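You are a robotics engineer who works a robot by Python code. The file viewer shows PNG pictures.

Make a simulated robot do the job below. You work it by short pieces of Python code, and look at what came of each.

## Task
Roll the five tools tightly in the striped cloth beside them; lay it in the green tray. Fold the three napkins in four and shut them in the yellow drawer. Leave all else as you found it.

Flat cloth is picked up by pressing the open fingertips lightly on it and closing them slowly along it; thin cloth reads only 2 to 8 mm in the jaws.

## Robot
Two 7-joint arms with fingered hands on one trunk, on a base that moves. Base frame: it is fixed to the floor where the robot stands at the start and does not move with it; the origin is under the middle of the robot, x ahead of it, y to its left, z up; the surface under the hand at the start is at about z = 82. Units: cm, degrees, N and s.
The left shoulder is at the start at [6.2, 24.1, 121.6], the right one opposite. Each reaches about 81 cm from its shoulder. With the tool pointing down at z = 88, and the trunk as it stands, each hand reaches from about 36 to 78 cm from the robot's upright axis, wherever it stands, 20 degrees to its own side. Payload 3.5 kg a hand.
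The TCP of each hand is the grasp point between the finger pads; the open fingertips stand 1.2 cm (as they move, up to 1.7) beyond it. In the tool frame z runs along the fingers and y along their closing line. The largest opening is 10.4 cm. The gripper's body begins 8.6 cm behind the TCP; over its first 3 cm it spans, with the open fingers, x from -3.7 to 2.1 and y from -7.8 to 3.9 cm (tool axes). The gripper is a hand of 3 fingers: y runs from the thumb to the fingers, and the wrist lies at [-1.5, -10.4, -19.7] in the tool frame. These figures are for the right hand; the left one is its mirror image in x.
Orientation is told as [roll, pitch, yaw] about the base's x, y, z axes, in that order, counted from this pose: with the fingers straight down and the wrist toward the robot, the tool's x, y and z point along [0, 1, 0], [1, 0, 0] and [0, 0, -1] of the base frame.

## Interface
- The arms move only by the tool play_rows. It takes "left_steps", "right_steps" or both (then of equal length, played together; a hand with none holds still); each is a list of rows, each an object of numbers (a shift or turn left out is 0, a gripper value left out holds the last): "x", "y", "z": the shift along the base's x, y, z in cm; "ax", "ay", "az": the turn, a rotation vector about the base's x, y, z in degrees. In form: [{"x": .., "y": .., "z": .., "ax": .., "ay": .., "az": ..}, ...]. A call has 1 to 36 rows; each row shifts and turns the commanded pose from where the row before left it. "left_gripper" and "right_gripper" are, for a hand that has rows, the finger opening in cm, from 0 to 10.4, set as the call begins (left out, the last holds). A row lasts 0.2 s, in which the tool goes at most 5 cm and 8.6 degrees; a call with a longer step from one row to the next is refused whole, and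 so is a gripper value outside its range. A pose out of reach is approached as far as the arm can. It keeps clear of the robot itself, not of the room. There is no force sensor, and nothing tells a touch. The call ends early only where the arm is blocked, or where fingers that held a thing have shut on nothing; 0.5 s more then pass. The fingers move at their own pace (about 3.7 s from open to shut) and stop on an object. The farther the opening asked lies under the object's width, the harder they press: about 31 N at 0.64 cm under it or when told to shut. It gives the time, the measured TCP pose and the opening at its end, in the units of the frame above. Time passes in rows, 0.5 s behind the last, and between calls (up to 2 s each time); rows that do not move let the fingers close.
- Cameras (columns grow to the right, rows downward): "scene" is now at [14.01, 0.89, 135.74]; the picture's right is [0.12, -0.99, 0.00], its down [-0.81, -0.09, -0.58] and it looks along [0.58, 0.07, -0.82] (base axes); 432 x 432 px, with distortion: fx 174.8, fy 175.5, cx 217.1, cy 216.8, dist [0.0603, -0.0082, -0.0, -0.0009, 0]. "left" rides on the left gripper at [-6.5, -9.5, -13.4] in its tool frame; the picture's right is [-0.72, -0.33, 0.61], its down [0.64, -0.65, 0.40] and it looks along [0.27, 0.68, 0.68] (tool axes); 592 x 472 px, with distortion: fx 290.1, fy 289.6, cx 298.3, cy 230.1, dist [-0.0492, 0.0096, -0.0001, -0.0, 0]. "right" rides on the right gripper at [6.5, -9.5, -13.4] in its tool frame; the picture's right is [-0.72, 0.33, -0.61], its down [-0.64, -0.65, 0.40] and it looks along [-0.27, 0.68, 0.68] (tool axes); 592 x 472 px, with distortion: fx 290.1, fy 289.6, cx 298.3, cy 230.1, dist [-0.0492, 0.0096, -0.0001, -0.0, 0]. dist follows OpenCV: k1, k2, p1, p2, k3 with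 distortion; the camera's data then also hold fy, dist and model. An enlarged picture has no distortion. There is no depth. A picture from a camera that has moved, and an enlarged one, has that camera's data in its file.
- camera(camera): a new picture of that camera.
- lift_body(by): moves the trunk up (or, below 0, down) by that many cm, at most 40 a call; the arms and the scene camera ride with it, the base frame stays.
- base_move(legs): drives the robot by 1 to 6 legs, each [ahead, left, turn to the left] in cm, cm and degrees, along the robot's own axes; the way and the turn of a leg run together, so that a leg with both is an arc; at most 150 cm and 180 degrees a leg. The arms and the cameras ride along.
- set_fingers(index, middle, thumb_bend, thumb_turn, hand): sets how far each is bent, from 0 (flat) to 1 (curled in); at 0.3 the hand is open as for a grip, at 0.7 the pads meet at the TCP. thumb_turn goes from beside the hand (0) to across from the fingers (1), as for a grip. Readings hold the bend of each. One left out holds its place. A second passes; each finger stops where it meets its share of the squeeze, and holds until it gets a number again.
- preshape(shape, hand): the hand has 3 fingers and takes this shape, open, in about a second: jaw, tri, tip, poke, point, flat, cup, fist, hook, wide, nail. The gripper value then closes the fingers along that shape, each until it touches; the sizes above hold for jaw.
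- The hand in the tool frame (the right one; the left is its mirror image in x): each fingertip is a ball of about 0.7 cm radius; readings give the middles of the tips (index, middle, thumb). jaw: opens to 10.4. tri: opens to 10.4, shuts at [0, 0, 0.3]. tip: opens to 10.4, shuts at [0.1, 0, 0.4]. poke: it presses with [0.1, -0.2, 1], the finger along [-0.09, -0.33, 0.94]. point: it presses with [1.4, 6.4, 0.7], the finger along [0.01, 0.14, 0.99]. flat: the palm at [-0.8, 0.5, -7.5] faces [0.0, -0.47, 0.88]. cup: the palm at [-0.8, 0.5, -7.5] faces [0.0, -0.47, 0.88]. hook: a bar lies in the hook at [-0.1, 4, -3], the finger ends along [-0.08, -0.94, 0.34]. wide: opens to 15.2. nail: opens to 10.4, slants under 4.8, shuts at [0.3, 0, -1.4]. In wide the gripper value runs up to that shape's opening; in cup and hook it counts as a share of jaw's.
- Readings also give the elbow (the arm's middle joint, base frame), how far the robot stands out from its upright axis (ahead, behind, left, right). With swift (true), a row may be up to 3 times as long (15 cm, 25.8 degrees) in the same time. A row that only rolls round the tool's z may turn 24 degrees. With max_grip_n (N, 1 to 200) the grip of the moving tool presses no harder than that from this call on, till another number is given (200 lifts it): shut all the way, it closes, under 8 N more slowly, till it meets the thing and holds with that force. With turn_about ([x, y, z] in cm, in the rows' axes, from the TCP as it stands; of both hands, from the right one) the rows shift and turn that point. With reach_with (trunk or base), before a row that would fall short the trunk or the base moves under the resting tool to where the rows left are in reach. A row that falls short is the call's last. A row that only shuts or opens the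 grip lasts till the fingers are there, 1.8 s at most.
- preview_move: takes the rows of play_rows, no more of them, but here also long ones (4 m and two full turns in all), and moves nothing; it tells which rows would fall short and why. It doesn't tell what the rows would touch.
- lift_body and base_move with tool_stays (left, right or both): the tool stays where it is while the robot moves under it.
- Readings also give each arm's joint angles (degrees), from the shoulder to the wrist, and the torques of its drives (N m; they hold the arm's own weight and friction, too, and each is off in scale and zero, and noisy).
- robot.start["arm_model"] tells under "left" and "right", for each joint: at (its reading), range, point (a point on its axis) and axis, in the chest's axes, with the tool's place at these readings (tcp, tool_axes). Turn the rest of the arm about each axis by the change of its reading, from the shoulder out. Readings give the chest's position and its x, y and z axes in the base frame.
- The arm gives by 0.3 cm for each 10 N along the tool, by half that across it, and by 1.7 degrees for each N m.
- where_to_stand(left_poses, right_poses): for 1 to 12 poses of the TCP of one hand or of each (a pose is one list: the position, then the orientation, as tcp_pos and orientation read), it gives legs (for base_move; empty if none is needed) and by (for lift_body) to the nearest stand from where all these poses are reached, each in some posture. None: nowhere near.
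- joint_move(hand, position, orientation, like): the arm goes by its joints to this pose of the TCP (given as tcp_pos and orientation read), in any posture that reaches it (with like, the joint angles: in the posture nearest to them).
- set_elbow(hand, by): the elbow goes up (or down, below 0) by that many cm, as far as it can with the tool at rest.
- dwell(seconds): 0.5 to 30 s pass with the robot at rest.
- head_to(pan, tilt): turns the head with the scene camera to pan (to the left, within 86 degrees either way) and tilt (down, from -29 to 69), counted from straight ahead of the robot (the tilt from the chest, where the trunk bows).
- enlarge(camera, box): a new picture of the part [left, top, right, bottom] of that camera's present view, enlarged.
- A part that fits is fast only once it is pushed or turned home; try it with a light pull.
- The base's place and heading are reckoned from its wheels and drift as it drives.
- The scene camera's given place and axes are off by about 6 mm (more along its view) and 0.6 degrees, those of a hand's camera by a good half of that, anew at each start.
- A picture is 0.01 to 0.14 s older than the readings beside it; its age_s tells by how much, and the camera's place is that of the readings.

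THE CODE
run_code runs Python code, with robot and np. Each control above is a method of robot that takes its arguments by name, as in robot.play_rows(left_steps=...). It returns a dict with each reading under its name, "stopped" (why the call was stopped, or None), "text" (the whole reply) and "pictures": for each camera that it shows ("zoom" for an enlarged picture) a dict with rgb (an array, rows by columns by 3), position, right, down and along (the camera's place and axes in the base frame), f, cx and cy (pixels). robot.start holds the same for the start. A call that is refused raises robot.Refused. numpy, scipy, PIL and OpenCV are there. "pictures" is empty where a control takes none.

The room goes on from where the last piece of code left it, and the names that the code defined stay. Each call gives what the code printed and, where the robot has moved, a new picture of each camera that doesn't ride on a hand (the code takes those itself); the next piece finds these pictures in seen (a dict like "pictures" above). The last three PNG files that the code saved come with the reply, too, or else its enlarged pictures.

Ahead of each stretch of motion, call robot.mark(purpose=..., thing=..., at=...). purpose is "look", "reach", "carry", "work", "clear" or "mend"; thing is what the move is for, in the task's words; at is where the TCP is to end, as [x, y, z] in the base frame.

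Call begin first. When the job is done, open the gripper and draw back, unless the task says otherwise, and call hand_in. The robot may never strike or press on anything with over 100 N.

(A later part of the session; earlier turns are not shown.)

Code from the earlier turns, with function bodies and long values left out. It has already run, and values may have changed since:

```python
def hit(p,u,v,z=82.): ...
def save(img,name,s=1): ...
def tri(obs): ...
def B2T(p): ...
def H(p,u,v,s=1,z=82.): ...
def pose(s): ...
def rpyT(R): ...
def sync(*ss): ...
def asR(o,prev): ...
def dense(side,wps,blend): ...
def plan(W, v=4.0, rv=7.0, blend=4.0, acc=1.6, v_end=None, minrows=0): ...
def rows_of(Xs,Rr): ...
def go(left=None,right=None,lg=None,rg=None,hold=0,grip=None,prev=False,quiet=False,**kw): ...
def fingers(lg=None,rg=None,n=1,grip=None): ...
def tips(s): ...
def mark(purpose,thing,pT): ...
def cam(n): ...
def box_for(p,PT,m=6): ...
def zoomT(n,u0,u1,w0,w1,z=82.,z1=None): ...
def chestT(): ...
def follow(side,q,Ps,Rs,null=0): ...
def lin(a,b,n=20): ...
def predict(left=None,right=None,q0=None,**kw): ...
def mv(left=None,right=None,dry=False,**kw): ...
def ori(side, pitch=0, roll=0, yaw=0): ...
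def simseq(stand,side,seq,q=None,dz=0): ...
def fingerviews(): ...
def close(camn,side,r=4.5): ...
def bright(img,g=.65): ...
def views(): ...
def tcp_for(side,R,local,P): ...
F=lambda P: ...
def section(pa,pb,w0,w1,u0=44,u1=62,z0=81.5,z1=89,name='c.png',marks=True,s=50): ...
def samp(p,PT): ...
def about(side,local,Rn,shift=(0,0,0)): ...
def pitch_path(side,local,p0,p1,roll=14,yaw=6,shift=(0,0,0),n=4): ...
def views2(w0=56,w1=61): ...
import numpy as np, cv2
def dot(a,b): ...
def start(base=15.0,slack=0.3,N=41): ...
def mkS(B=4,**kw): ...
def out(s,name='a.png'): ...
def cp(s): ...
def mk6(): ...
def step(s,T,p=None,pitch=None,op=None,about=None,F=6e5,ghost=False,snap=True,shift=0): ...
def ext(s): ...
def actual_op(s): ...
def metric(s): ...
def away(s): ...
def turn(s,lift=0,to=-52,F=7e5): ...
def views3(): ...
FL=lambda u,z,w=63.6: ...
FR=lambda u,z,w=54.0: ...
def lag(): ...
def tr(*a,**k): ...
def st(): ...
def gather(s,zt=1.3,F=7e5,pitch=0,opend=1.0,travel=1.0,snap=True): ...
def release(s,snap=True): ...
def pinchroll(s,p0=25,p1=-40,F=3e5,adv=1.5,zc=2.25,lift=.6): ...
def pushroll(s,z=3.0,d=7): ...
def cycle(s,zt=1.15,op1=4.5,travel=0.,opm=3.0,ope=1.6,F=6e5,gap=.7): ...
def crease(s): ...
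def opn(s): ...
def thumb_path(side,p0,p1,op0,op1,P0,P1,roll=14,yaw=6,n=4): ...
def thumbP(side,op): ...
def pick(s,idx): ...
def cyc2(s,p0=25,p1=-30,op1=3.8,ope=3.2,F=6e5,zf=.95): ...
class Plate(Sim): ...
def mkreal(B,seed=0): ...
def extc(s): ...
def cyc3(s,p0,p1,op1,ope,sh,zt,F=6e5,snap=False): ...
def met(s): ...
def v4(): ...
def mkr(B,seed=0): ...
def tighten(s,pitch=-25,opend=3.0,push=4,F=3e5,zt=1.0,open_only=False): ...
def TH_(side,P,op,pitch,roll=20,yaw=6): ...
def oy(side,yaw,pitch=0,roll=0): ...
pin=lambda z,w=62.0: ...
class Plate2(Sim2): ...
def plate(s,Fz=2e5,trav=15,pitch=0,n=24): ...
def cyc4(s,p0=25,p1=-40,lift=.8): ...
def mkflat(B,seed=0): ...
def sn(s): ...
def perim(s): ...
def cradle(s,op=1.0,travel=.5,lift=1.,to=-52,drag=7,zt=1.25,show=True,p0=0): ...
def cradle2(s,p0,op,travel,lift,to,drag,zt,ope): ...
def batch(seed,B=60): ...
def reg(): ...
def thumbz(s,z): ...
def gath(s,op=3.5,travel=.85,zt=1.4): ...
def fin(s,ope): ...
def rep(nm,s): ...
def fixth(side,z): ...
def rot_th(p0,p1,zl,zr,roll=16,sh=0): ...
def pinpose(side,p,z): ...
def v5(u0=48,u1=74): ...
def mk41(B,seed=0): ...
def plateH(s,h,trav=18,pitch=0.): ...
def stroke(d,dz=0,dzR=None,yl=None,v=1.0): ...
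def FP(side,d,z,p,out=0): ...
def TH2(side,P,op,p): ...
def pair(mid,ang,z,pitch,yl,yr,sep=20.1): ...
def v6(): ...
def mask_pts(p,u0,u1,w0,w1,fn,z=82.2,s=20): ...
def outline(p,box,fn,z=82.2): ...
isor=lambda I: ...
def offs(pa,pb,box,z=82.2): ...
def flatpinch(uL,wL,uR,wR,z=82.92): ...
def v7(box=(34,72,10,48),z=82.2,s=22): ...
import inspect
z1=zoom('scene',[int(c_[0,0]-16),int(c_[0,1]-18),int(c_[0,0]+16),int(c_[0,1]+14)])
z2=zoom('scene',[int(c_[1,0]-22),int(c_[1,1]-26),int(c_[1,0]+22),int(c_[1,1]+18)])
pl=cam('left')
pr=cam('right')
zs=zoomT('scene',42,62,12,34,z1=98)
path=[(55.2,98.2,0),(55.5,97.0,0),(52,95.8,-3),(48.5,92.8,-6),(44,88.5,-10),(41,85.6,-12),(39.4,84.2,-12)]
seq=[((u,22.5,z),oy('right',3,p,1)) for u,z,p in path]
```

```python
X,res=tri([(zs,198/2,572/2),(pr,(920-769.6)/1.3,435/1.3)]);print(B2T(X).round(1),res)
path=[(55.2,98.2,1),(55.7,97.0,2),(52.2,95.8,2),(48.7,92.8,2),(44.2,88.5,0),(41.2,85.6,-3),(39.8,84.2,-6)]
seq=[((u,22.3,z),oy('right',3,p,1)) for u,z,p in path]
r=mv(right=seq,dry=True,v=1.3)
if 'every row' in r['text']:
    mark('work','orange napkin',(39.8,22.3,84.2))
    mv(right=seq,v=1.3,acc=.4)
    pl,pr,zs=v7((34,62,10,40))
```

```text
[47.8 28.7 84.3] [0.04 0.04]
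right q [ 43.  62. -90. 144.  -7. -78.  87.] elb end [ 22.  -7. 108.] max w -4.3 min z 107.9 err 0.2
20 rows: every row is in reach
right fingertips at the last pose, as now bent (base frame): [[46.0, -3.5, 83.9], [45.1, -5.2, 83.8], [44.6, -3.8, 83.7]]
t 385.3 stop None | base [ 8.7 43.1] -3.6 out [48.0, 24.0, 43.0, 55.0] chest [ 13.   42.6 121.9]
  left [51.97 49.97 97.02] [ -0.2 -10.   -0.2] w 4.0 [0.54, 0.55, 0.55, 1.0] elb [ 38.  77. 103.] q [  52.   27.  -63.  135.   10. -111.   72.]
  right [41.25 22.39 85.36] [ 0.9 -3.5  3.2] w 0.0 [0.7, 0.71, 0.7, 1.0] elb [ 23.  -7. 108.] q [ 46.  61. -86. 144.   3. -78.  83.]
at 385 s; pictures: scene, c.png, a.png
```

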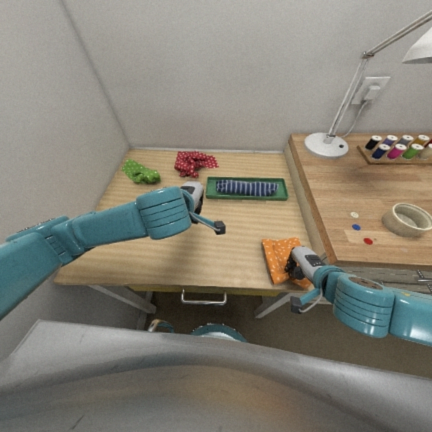

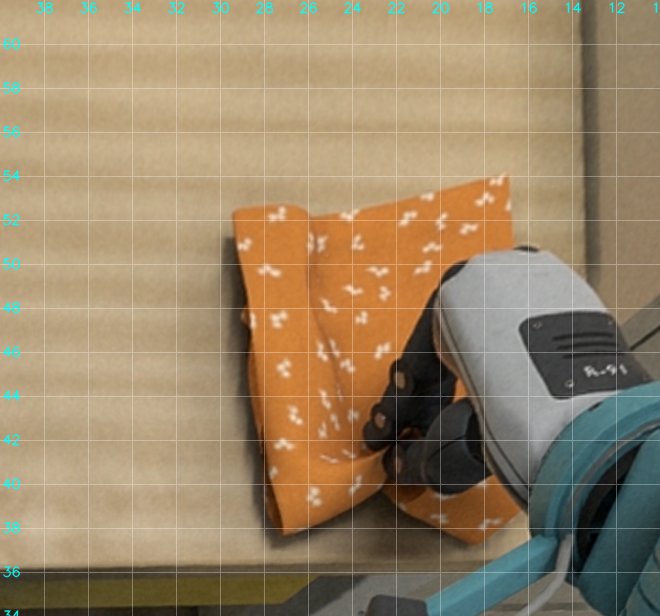

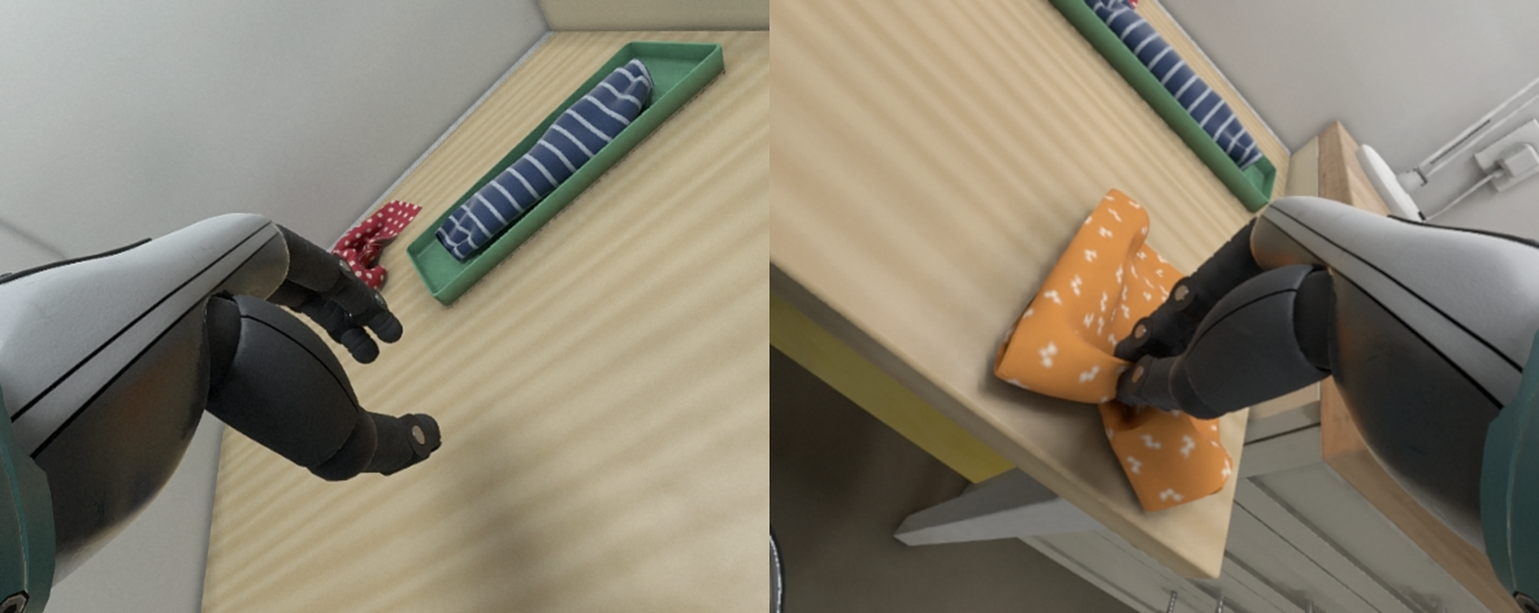

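```python
sync('right')
za=zoomT('scene',36,54,22,32,z1=85);zb=zoomT('right',36,54,22,31,z1=85)
save(np.hstack([cv2.resize(bright(za['rgb'],.8),(800,800)),cv2.resize(bright(zb['rgb'],.8),(int(800*zb['rgb'].shape[1]/zb['rgb'].shape[0]),800))]),'a.png',1)
```

```text
at 385 s; pictures: a.png
```

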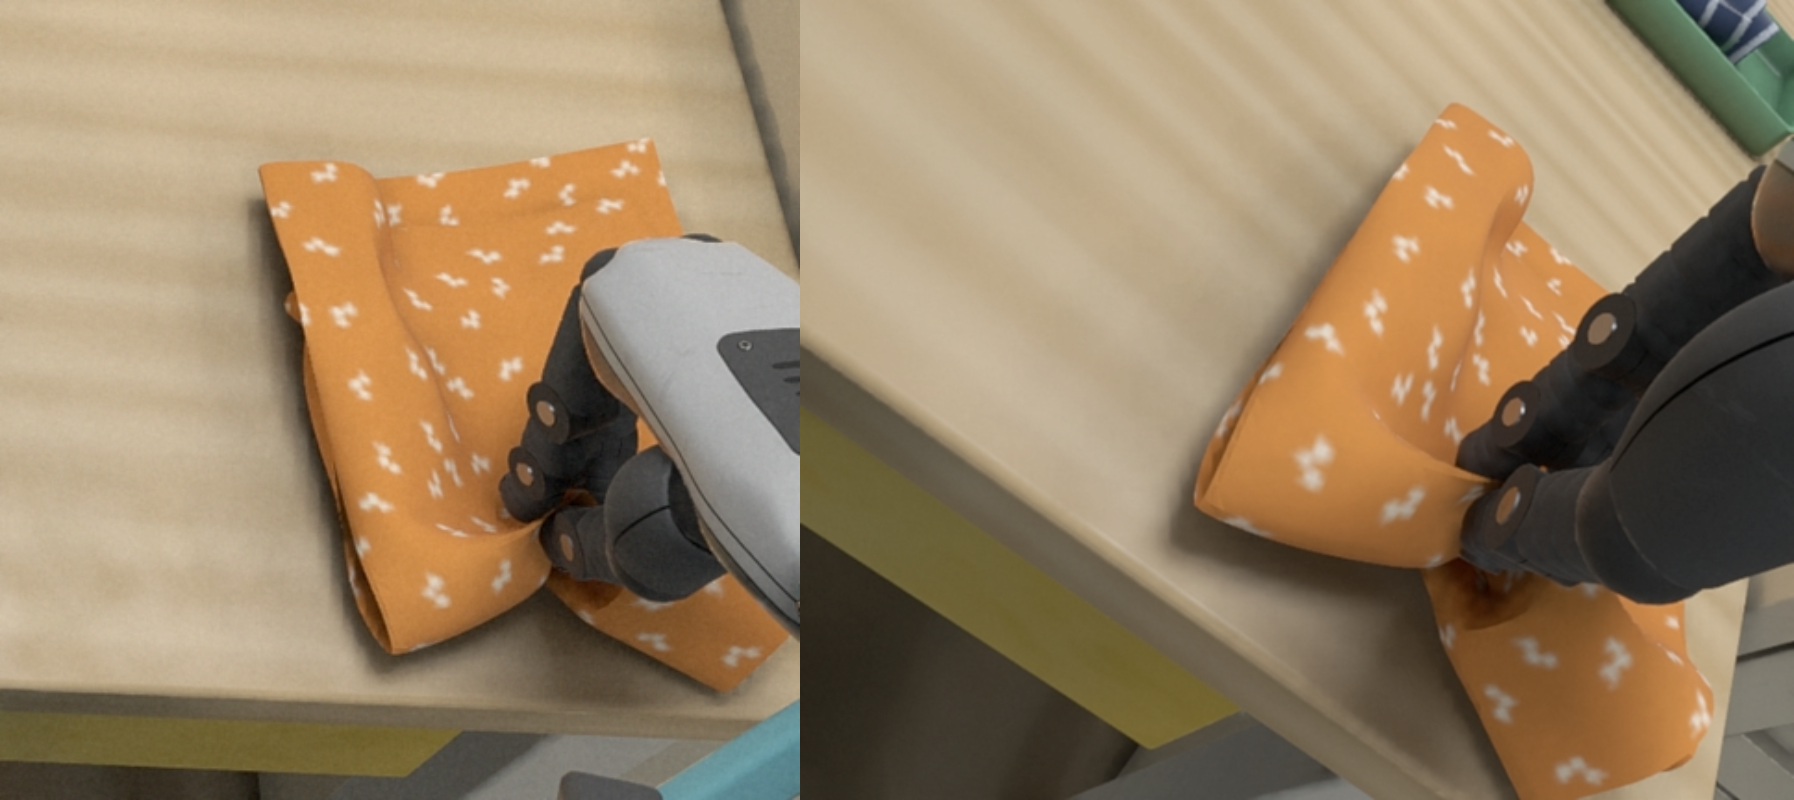

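```python
sl=[((58,56,98),oy('left',5,-10)),((66,66,97),oy('left',10,-12)),((71,73,95),oy('left',15,-12))]
sr=[((44,22.3,91),oy('right',3,-3,1)),((49,22,98),oy('right',5,-10,1)),((56,22,102),oy('right',8,-25,1))]
mv(sl,sr,dry=True,v=2)
simseq((8.7,43.1,-3.6),'left',sl+[((77,76,84),oy('left',15,-12)),((76,74,105),oy('left',15,-12)),((62,60,105),oy('left',0,-12)),((58,58,86),oy('left',0,-12))])
```

```text
left q [ 52.  49. -46. 100.  23. -73.  58.] elb end [ 34.  87. 108.] max w 86.9 min z 102.8 err 0.0
right q [ 65.  62. -70. 139.  17. -68.  72.] elb end [ 27.  -8. 114.] max w -7.0 min z 108.4 err 2.1
17 rows: right hand would fall short: row 2, 3, 4, 6, 8 (row 2: joint 4 at its end (1 is at the shoulder); short by 1.5 cm and 0.0 degrees; another posture of the arm reaches the last pose; with reach_with the robot looks for a place from which the rows are in reach)
left fingertips at the last pose, as now bent (base frame): [[102.4, 17.9, 95.2], [102.8, 19.5, 95.2], [97.4, 20.3, 94.2]]
right fingertips at the last pose, as now bent (base frame): [[59.1, -13.1, 101.8], [58.3, -14.9, 101.7], [57.9, -13.5, 101.3]]
   l [58 56 98] [  53.   36.  -55.  129.   17. -103.   68.] err 0.0 elbT [ 37.  81. 105.] elb robot [ 26.  40. 105.] wrist robot [ 35.  15. 116.]
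   l [66 66 97] [ 52.  47. -48. 115.  21. -84.  62.] err 0.0 elbT [ 35.  86. 107.] elb robot [ 23.  45. 107.] wrist robot [ 41.  25. 114.]
   l [71 73 95] [ 52.  49. -46. 100.  23. -73.  58.] err 0.0 elbT [ 34.  87. 108.] elb robot [ 23.  45. 108.] wrist robot [ 46.  31. 112.]
   l [77 76 84] [ 52.  38. -50.  69.  18. -50.  54.] err 0.0 elbT [ 36.  82. 105.] elb robot [ 25.  41. 105.] wrist robot [ 52.  34. 101.]
   l [ 76  74 105] [ 69.  44. -45.  88.  31. -79.  47.] err 0.0 elbT [ 39.  85. 112.] elb robot [ 28.  44. 112.] wrist robot [ 51.  32. 122.]
   l [ 62  60 105] [ 62.  44. -48. 126.  32. -96.  59.] err 0.0 elbT [ 38.  85. 110.] elb robot [ 26.  43. 110.] wrist robot [ 38.  21. 122.]
   l [58 58 86] [ 40.  43. -62. 121.   3. -78.  72.] err 0.0 elbT [ 32.  85. 102.] elb robot [ 20.  43. 102.] wrist robot [ 34.  19. 103.]
at 385 s; pictures: scene
```

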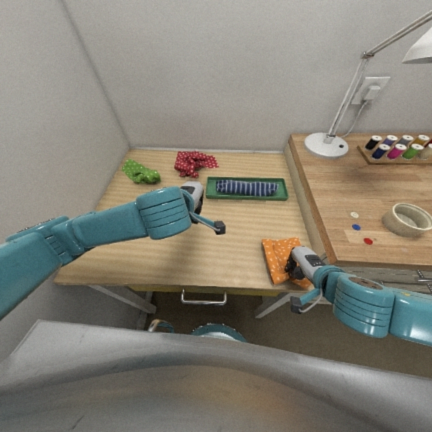

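```python
for yw in (25,45):
    print(yw)
    sl=[((62,52,98),oy('left',10,-8)),((71,60,97),oy('left',yw*.7,-10)),((75,70,94),oy('left',yw,-10))]
    simseq((8.7,43.1,-3.6),'left',sl+[((78,74,84),oy('left',yw,-10)),((78,68,105),oy('left',yw,-10)),((66,56,105),oy('left',yw/2,-10)),((60,55,86),oy('left',yw/2,-10))])
sr=[((46,22.3,90),oy('right',3,0,1)),((52,22,97),oy('right',5,-3,1)),((60,22,102),oy('right',8,-25,1))]
mv(right=sr,dry=True,v=2)
```

```text
25
   l [62 52 98] [  58.   25.  -56.  114.   15. -106.   69.] err 0.0 elbT [ 40.  76. 105.] elb robot [ 30.  34. 105.] wrist robot [ 40.  11. 116.]
   l [71 60 97] [ 61.  29. -52.  97.  15. -91.  65.] err 0.0 elbT [ 40.  78. 107.] elb robot [ 29.  37. 107.] wrist robot [ 48.  17. 115.]
   l [75 70 94] [ 59.  35. -49.  85.  16. -80.  63.] err 0.0 elbT [ 39.  81. 107.] elb robot [ 28.  40. 107.] wrist robot [ 52.  26. 112.]
   l [78 74 84] [ 56.  31. -51.  63.  13. -59.  63.] err 0.0 elbT [ 39.  79. 105.] elb robot [ 28.  38. 105.] wrist robot [ 54.  30. 102.]
   l [ 78  68 105] [ 74.  29. -48.  78.  21. -89.  56.] err 0.0 elbT [ 43.  78. 113.] elb robot [ 32.  37. 113.] wrist robot [ 55.  24. 123.]
   l [ 66  56 105] [  67.   28.  -51.  110.   22. -106.   64.] err 0.0 elbT [ 42.  77. 109.] elb robot [ 31.  36. 109.] wrist robot [ 43.  14. 123.]
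   l [60 55 86] [ 45.  31. -64. 112.   2. -91.  79.] err 0.0 elbT [ 35.  79. 101.] elb robot [ 24.  37. 101.] wrist robot [ 37.  13. 104.]
45
   l [62 52 98] [  58.   25.  -56.  114.   15. -106.   69.] err 0.0 elbT [ 40.  76. 105.] elb robot [ 30.  34. 105.] wrist robot [ 40.  11. 116.]
   l [71 60 97] [  62.   23.  -53.   92.    9. -101.   74.] err 0.0 elbT [ 42.  75. 107.] elb robot [ 31.  34. 107.] wrist robot [ 49.  14. 115.]
   l [75 70 94] [ 63.  27. -50.  77.   8. -94.  77.] err 0.0 elbT [ 41.  77. 107.] elb robot [ 30.  36. 107.] wrist robot [ 54.  22. 112.]
   l [78 74 84] [ 60.  22. -52.  52.   5. -71.  79.] err 0.0 elbT [ 41.  75. 106.] elb robot [ 30.  33. 106.] wrist robot [ 57.  26. 102.]
   l [ 78  68 105] [  77.   21.  -49.   68.   11. -100.   69.] err 0.0 elbT [ 45.  74. 114.] elb robot [ 34.  33. 114.] wrist robot [ 57.  20. 123.]
   l [ 66  56 105] [  67.   23.  -51.  107.   16. -114.   69.] err 0.0 elbT [ 43.  75. 109.] elb robot [ 32.  34. 109.] wrist robot [ 43.  12. 123.]
   l [60 55 86] [  46.   26.  -64.  109.   -1. -100.   84.] err 0.0 elbT [ 36.  77. 100.] elb robot [ 25.  35. 100.] wrist robot [ 37.  10. 104.]
right q [ 67.  58. -70. 130.  20. -64.  68.] elb end [ 29.  -6. 113.] max w -6.2 min z 108.4 err 0.0
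14 rows: every row is in reach
right fingertips at the last pose, as now bent (base frame): [[62.4, -15.4, 101.8], [61.7, -17.2, 101.7], [61.2, -15.8, 101.2]]
at 385 s; pictures: scene
```

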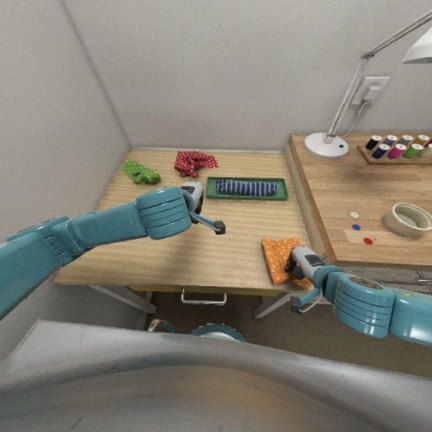

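```python
sl=[((60,52,98),oy('left',10,-8)),((67,58,97),oy('left',25,-10)),((70.5,66,95),oy('left',38,-10))]
sr=[((46,22.3,90),oy('right',3,0,1)),((52,22,97),oy('right',5,-3,1)),((59,22,101.5),oy('right',8,-22,1))]
mark('mend','orange napkin',(59,22,101.5))
mv(sl,sr,v=1.8,acc=.5)
pl=cam('left');pr=cam('right');zs=zoomT('scene',50,68,12,34,z1=101)
save(np.hstack([bright(pl['rgb'],.85),bright(pr['rgb'],.85)]),'a.png',1.3);save(zs['rgb'],'b.png',2)
zl=zoomT('left',74,92,68,90,z1=86);save(bright(zl['rgb'],.85),'c.png',1.8)
```

```text
t 389.4 stop None | base [ 8.7 43.1] -3.6 out [65.0, 24.0, 45.0, 55.0] chest [ 13.   42.6 121.7]
  left [70.47 65.97 95.02] [-0.  -9.9 37.7] w 4.0 [0.54, 0.55, 0.55, 1.0] elb [ 40.  78. 106.] q [  58.   30.  -51.   94.    9. -100.   76.]
  right [ 59.07  21.98 101.62] [  0.9 -21.9   7.9] w 0.0 [0.71, 0.71, 0.7, 1.0] elb [ 29.  -6. 114.] q [ 69.  58. -70. 131.  24. -66.  68.]
at 390 s; pictures: scene, a.png, b.png, c.png
```

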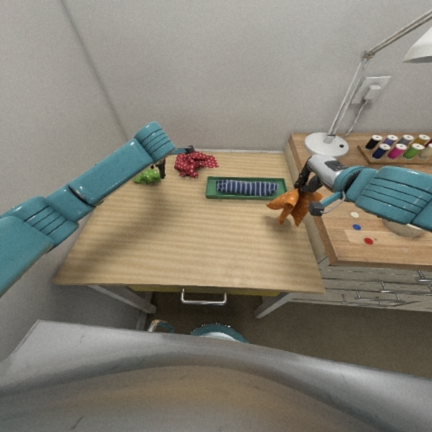

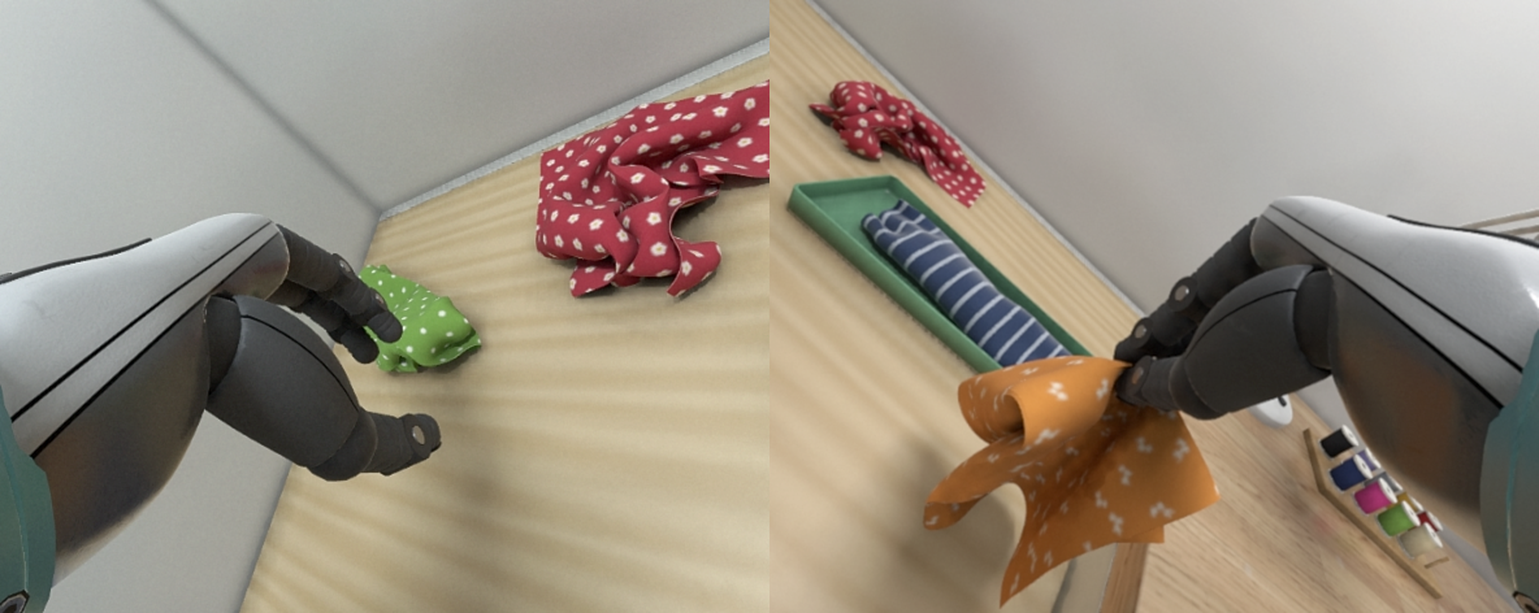

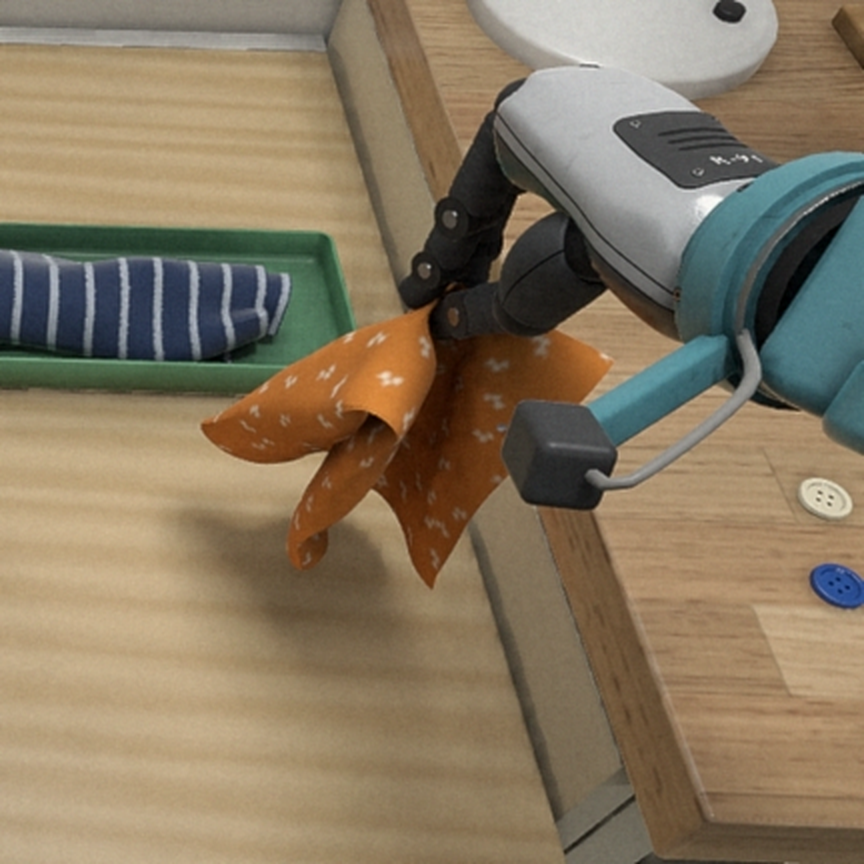

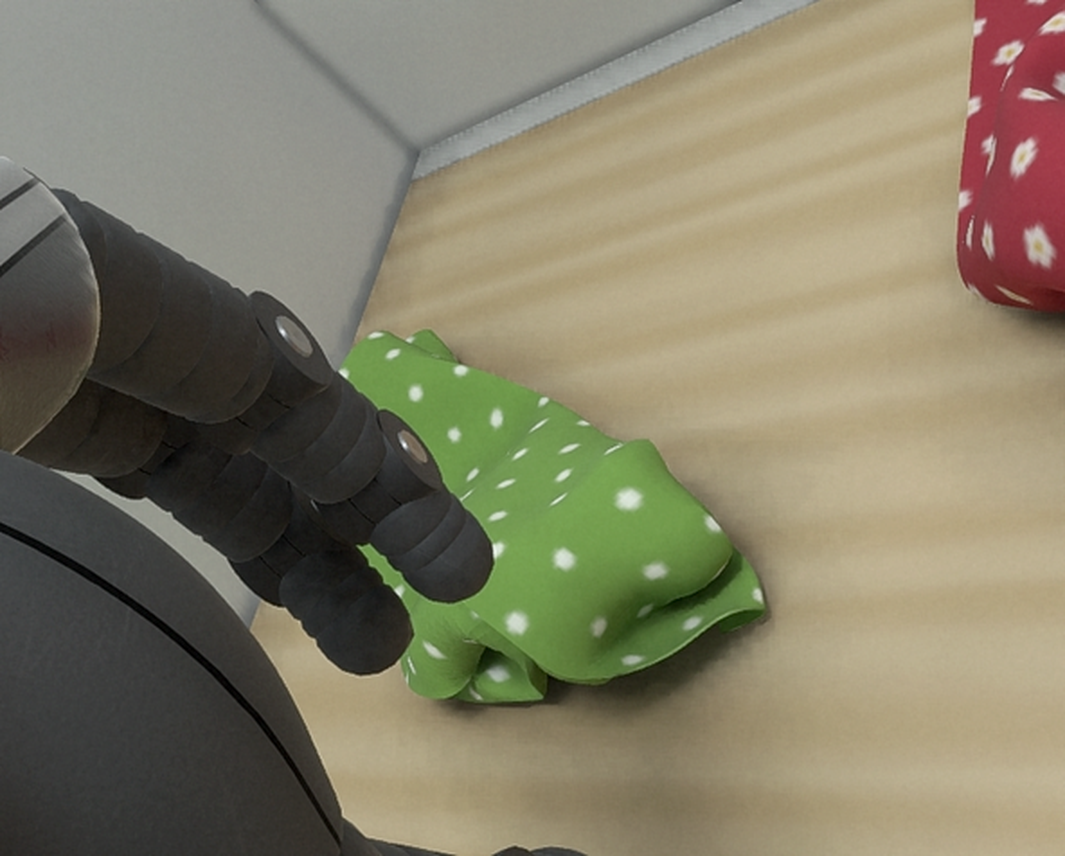

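```python
zg2=zoomT('left',75,82,69,77,z1=86);zr2=zoomT('left',78,86,54,65,z1=87)
print(zg2['rgb'].shape,zr2['rgb'].shape,z1['rgb'].shape)
save(np.hstack([bright(zg2['rgb'],.8),bright(zr2['rgb'],.8)]),'a.png',1.5)
```

```text
(476, 592, 3) (476, 592, 3) (432, 432, 3)
at 390 s; pictures: a.png
```

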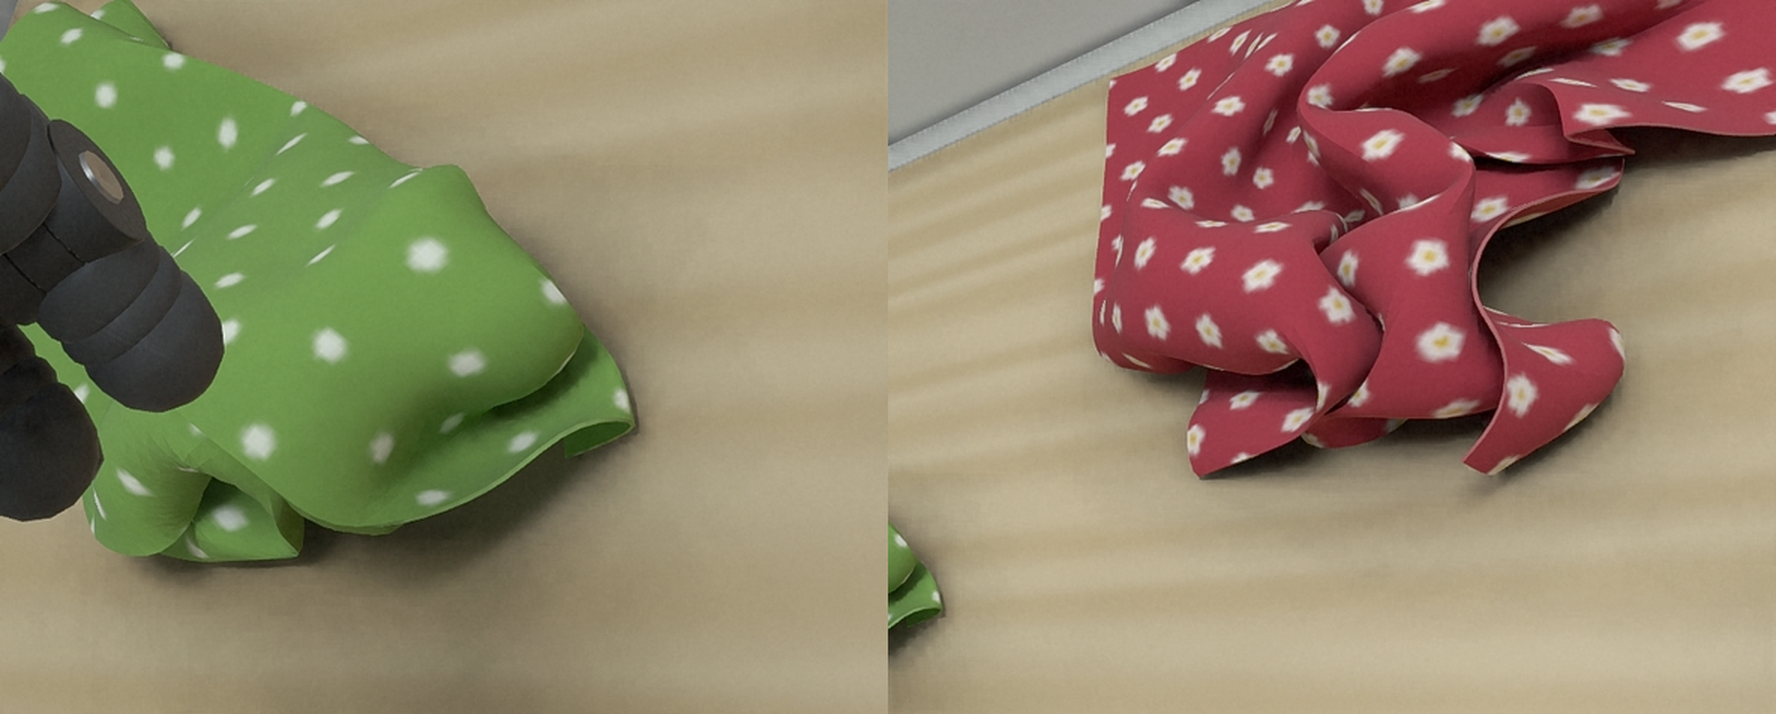

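```python
def T3(*obs):
    X,res=tri(obs); return B2T(X).round(1),res
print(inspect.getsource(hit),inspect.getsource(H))
G={'foldtip':((633,425),(1582,620)),'corner':((566,457),(1525,635)),'humpdot':((427,256),(1474,448)),'dot2':((467,363),(1484,535)),'dot3':((258,442),(1326,533)),'edgedot':((523,442),(1502,608)),'humptop':((455,166),(1470,400)),'g1fold':((298,555),(1278,673))}
for k,(a,b) in G.items():
    print(k,T3((zg2,a[0]/1.5,a[1]/1.5),(z2,(b[0]-864)/2,b[1]/2)),B2T(hit(zg2,a[0]/1.5,a[1]/1.5,82.2)).round(1))
Rr={'C':((1464,462),(495,630)),'Cb':((1490,474),(530,678)),'Cside':((1622,345),(692,555)),'flower':((1521,395),(570,563)),'edge1':((1503,370),(560,520)),'D':((1200,477),(160,630)),'fl2':((1441,342),(505,478))}
for k,(a,b) in Rr.items():
    print(k,T3((zr2,(a[0]-888)/1.5,a[1]/1.5),(z1,b[0]/2,b[1]/2)),B2T(hit(zr2,(a[0]-888)/1.5,a[1]/1.5,82.2)).round(1))
```

```text
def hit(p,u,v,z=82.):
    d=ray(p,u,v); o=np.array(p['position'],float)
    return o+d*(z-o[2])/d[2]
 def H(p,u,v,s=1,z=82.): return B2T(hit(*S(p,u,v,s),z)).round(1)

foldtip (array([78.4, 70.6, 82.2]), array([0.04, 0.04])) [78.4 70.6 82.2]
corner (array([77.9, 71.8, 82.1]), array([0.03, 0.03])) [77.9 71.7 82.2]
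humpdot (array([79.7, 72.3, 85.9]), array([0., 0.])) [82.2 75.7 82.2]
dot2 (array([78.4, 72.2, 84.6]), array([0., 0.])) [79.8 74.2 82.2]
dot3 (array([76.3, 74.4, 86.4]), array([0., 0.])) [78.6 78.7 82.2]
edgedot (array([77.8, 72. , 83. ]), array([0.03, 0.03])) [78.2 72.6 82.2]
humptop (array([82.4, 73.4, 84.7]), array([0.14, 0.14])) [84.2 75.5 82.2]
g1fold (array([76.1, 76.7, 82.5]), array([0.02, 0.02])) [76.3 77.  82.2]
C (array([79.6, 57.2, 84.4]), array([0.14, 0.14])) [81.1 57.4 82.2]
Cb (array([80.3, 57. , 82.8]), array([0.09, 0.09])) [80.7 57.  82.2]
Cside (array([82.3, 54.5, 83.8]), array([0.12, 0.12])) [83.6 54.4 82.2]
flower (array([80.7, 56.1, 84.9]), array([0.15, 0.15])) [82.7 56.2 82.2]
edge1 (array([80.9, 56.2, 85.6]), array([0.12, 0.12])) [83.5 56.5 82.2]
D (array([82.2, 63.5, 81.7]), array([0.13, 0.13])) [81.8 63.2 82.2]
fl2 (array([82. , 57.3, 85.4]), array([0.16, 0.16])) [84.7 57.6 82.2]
at 390 s; pictures: none, as the robot has not moved
```

```python
RG=oy('left',24,-5)
sl=[((77,70.5,91),oy('left',28,-7)),((80,72.3,87.5),RG),((80.1,72.4,84.2),RG)]
sr=[((58,22,101.3),oy('right',6,-8,1)),((57.3,22,101.1),oy('right',5,0,1)),((57,22,101),oy('right',5,3,1))]
r=mv(sl,sr,dry=True,v=1.8)
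if 'every row' in r['text']:
    mark('reach','green napkin',(80.1,72.4,84.2))
    mv(sl,sr,v=1.8,acc=.5,lg=6.2)
    pl=cam('left');pr=cam('right');zs=zoomT('scene',50,68,12,34,z1=101)
    save(np.hstack([bright(pl['rgb'],.85),bright(pr['rgb'],.85)]),'a.png',1.3);save(zs['rgb'],'b.png',2)
```

```text
left q [ 63.  24. -51.  49.  19. -56.  54.] elb end [ 41.  75. 107.] max w 78.9 min z 106.0 err 0.0
right q [ 79.  50. -69. 120.  55. -83.  58.] elb end [ 33.  -4. 116.] max w -4.0 min z 113.7 err 0.0
11 rows: every row is in reach
left fingertips at the last pose, as now bent (base frame): [[109.7, 12.7, 84.1], [109.9, 14.3, 84.1], [104.3, 14.3, 83.7]]
right fingertips at the last pose, as now bent (base frame): [[59.7, -13.6, 100.8], [58.9, -15.3, 100.7], [58.5, -13.9, 100.7]]
t 392.7 stop None | base [ 8.7 43.1] -3.6 out [75.0, 24.0, 41.0, 52.0] chest [ 13.   42.6 121.9]
  left [80.1  72.38 84.22] [ 0.2 -5.1 24.2] w 6.06 [0.46, 0.46, 0.48, 1.0] elb [ 41.  75. 107.] q [ 62.  23. -49.  48.  18. -56.  53.]
  right [ 57.04  22.01 101.13] [0.9 2.9 4.9] w 0.0 [0.71, 0.71, 0.7, 1.0] elb [ 33.  -4. 116.] q [ 79.  50. -70. 120.  55. -82.  58.]
at 393 s; pictures: scene, a.png, b.png
```

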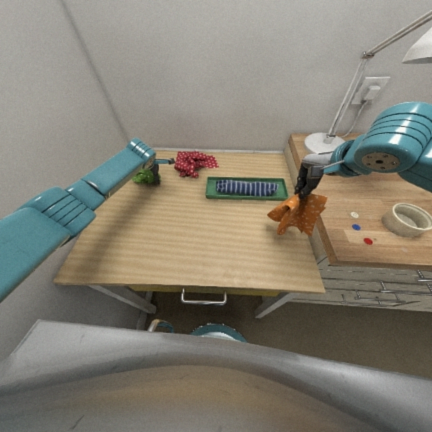

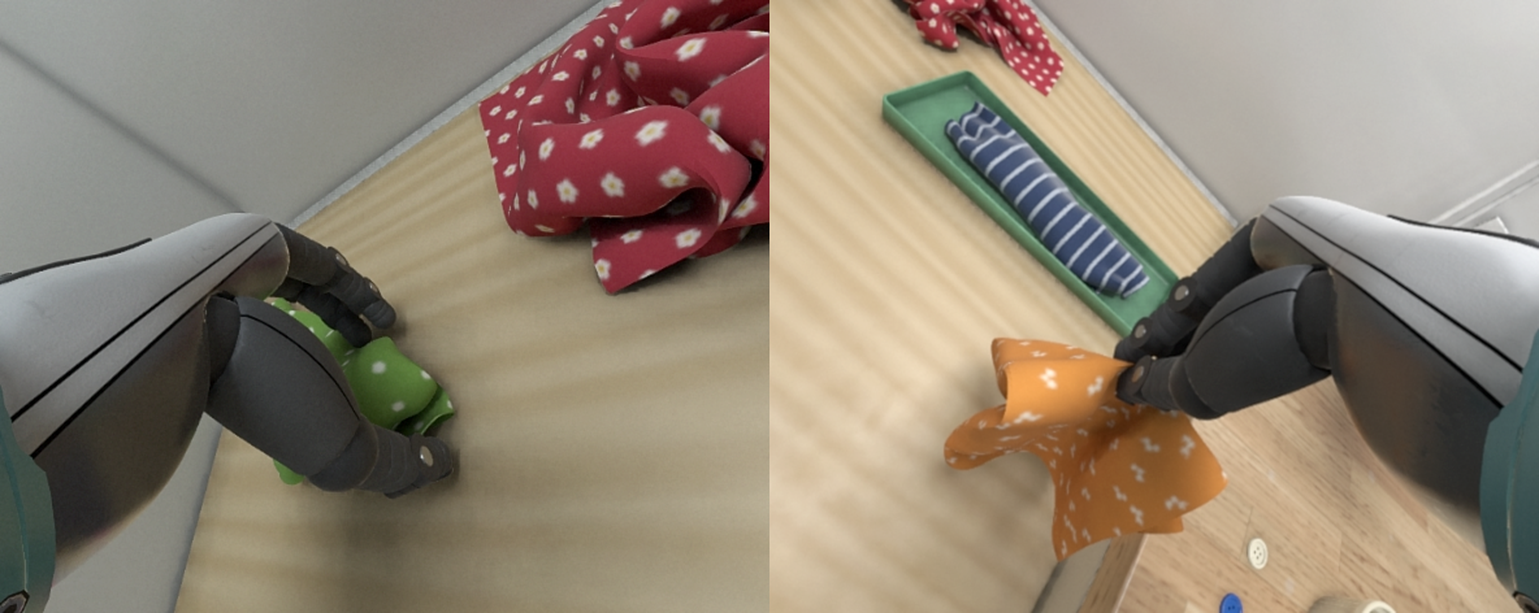

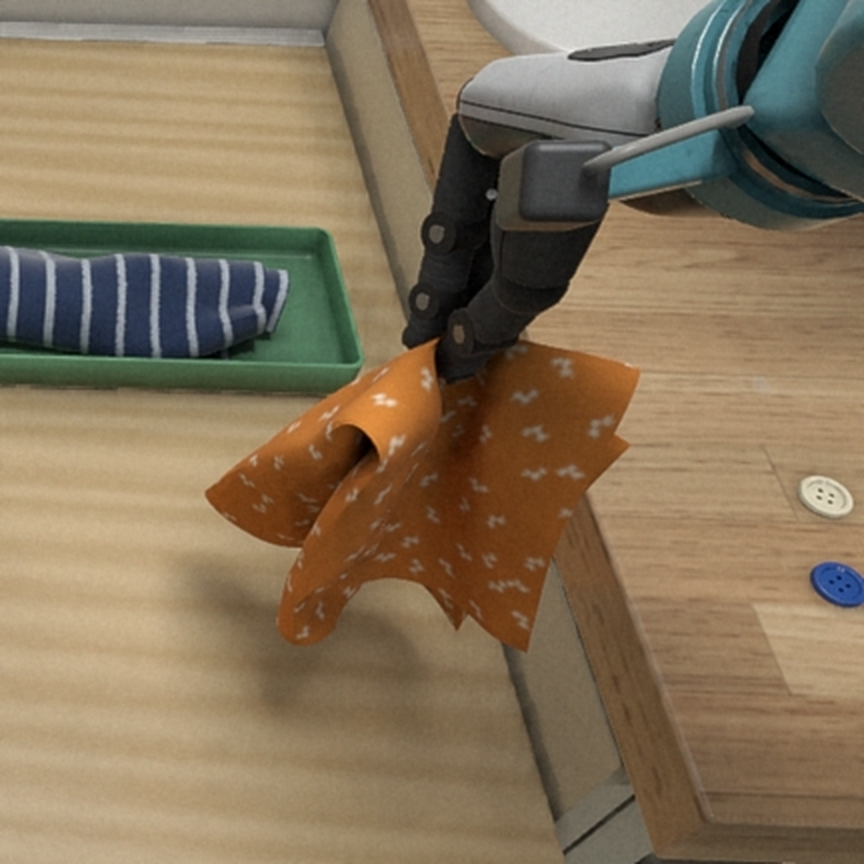

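```python
mark('carry','green napkin',(72,64,104))
fingers(lg=0,n=13,grip=12);st()
sl=[((79.5,72,90),None),((76,68,98),oy('left',24,-3)),((71,63,107),oy('left',22,0))]
mv(sl,None,v=2,acc=.5)
pl=cam('left');zs=zoomT('scene',62,92,55,90,z1=107)
save(bright(pl['rgb'],.85),'a.png',1.5);save(zs['rgb'],'b.png',2)
```

```text
0.0 0.0 [0.08, 0.12] [[80.51, 83.91], [79.96, 83.76], [78.83, 83.77]] [[57.0, 100.83], [57.17, 100.69], [55.96, 100.83]] None
t 402.0 stop None | base [ 8.7 43.1] -3.6 out [65.0, 24.0, 44.0, 52.0] chest [ 13.   42.6 121.8]
  left [ 70.98  62.93 107.04] [ 0.2  0.  22. ] w 0.0 [0.7, 0.71, 0.7, 1.0] elb [ 43.  77. 113.] q [  75.   28.  -45.   90.   31. -106.   57.]
  right [ 57.05  21.99 101.09] [0.9 2.9 4.9] w 0.0 [0.71, 0.71, 0.7, 1.0] elb [ 33.  -4. 116.] q [ 80.  50. -70. 120.  55. -83.  58.]
at 402 s; pictures: scene, a.png, b.png
```

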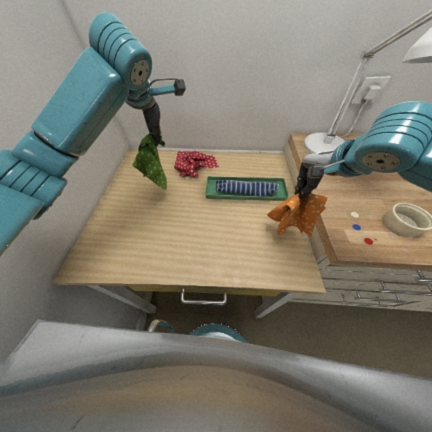

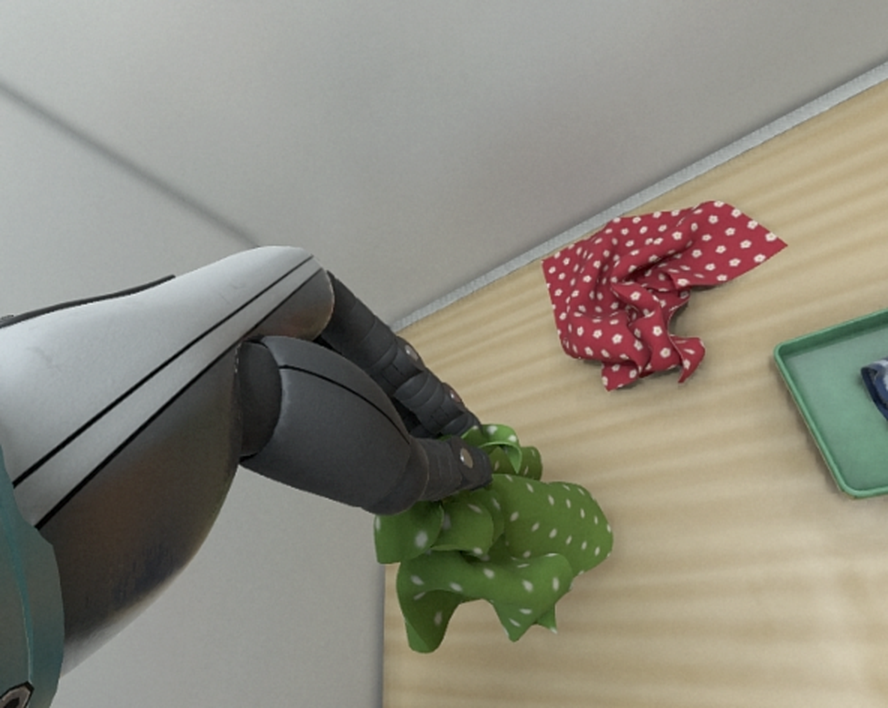

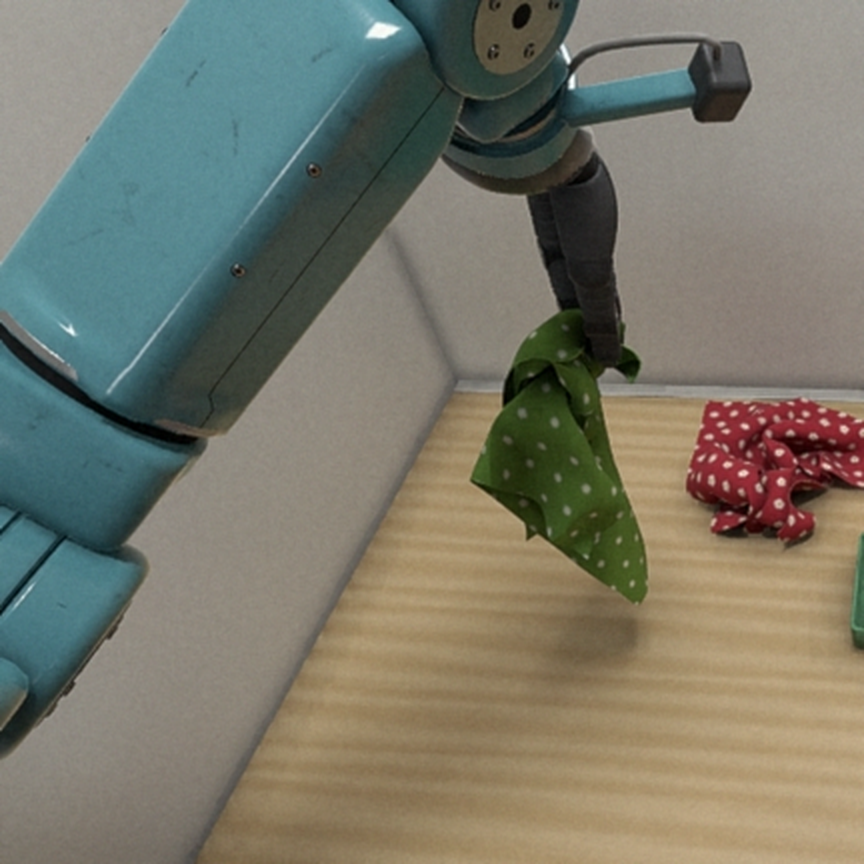

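```python
sl=[((68.5,62,103),oy('left',24,0)),((64,61,99),oy('left',27,0)),((57,60,91),oy('left',32,0)),((51,59,85.5),oy('left',36,0))]
r=mv(sl,None,dry=True,v=2)
if 'every row' in r['text']:
    mark('carry','green napkin',(51,59,85.5))
    mv(sl,None,v=2,acc=.5)
    pl,pr,zs=v7((42,76,44,76))
```

```text
left q [  38.   33.  -60.  124.    6. -115.   96.] elb end [32. 80. 99.] max w 79.9 min z 99.4 err 0.0
16 rows: every row is in reach
left fingertips at the last pose, as now bent (base frame): [[75.6, 19.0, 85.1], [75.7, 20.6, 85.0], [74.2, 19.4, 85.1]]
t 408.0 stop None | base [ 8.7 43.1] -3.6 out [54.0, 24.0, 45.0, 52.0] chest [ 13.   42.6 121.8]
  left [50.99 58.93 85.5 ] [-0.1  0.1 35.9] w 0.0 [0.7, 0.71, 0.7, 1.0] elb [32. 80. 99.] q [  38.   33.  -60.  124.    6. -115.   96.]
  right [ 57.05  22.   101.1 ] [0.9 2.9 4.9] w 0.0 [0.71, 0.71, 0.7, 1.0] elb [ 33.  -4. 116.] q [ 80.  50. -70. 120.  55. -83.  58.]
at 408 s; pictures: scene, c.png, a.png
```

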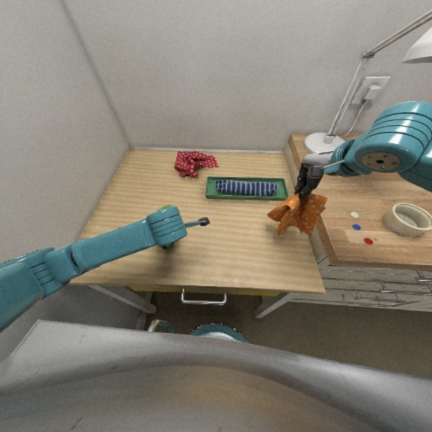

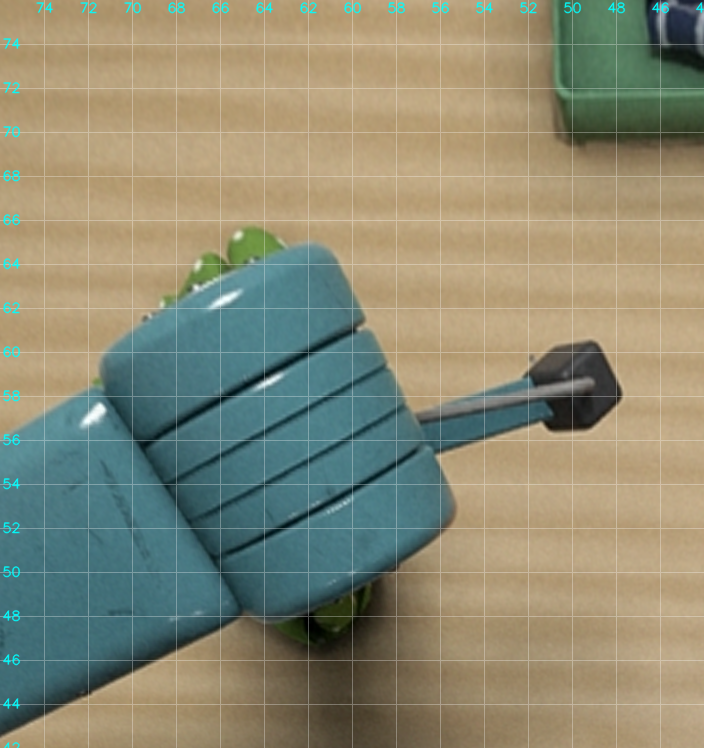

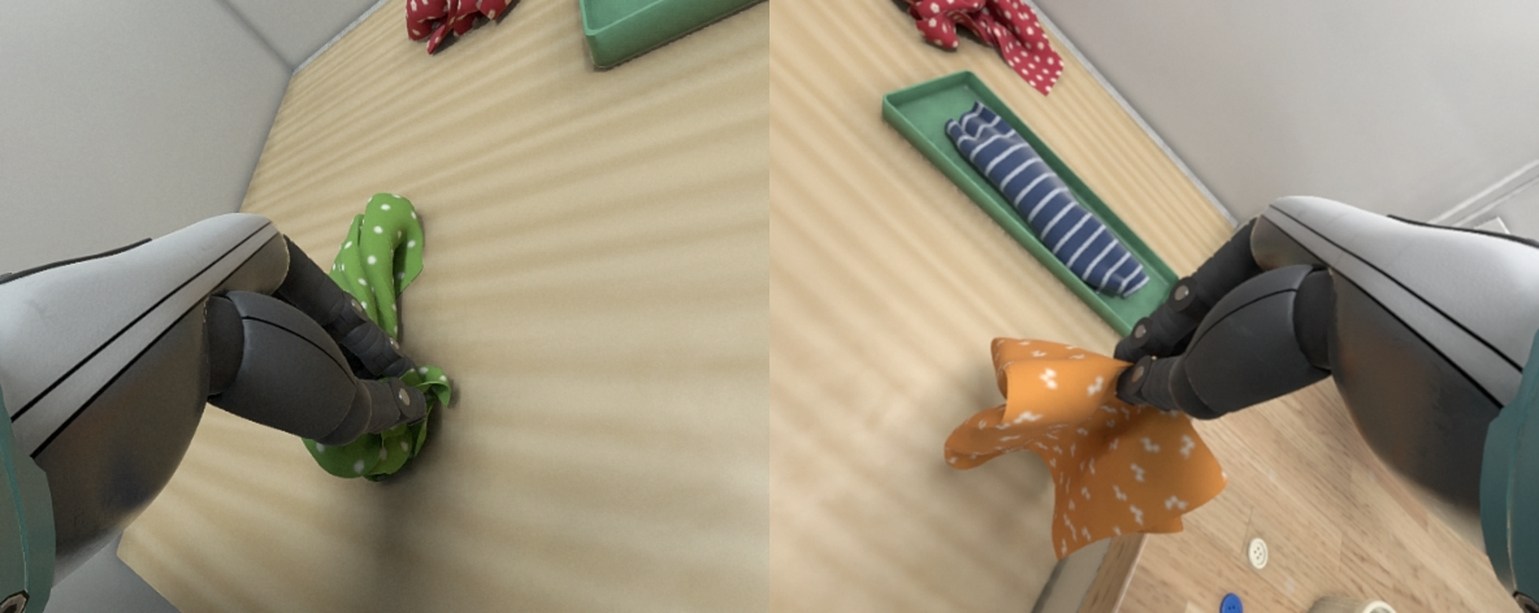

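```python
sl=[((51,58.5,91),oy('left',30,0)),((52,49,97),oy('left',5,-3)),((52,41,98),oy('left',-20,-8))]
r=mv(sl,None,dry=True,v=2.2)
mark('clear','green napkin',(52,41,98))
fingers(lg=4,n=7)
mv(sl,None,v=2.2,acc=.6)
pl=cam('left');zl=zoomT('left',48,66,12,32,z=85,z1=101);zs=zoomT('scene',44,70,52,76,z1=87)
save(np.hstack([bright(pl['rgb'],.85),cv2.resize(bright(zl['rgb'],.85),(592,472))]),'a.png',1.5);save(zs['rgb'],'b.png',2)
```

```text
left q [ 73.  23. -80. 126.  28. -94.  76.] elb end [ 44.  74. 111.] max w 81.1 min z 99.4 err 1.2
13 rows: every row is in reach
left fingertips at the last pose, as now bent (base frame): [[65.8, 3.6, 97.6], [67.2, 4.5, 97.5], [65.4, 5.1, 97.4]]
t 413.9 stop None | base [ 8.7 43.1] -3.6 out [54.0, 24.0, 39.0, 52.0] chest [ 13.   42.7 121.7]
  left [51.96 40.94 97.99] [ -0.1  -7.7 -20.1] w 4.01 [0.54, 0.54, 0.54, 1.0] elb [ 45.  74. 113.] q [ 80.  24. -86. 126.  32. -91.  81.]
  right [ 57.05  22.02 101.11] [0.9 2.9 4.9] w 0.0 [0.71, 0.71, 0.7, 1.0] elb [ 33.  -4. 116.] q [ 80.  50. -70. 120.  55. -83.  58.]
at 414 s; pictures: scene, a.png, b.png
```

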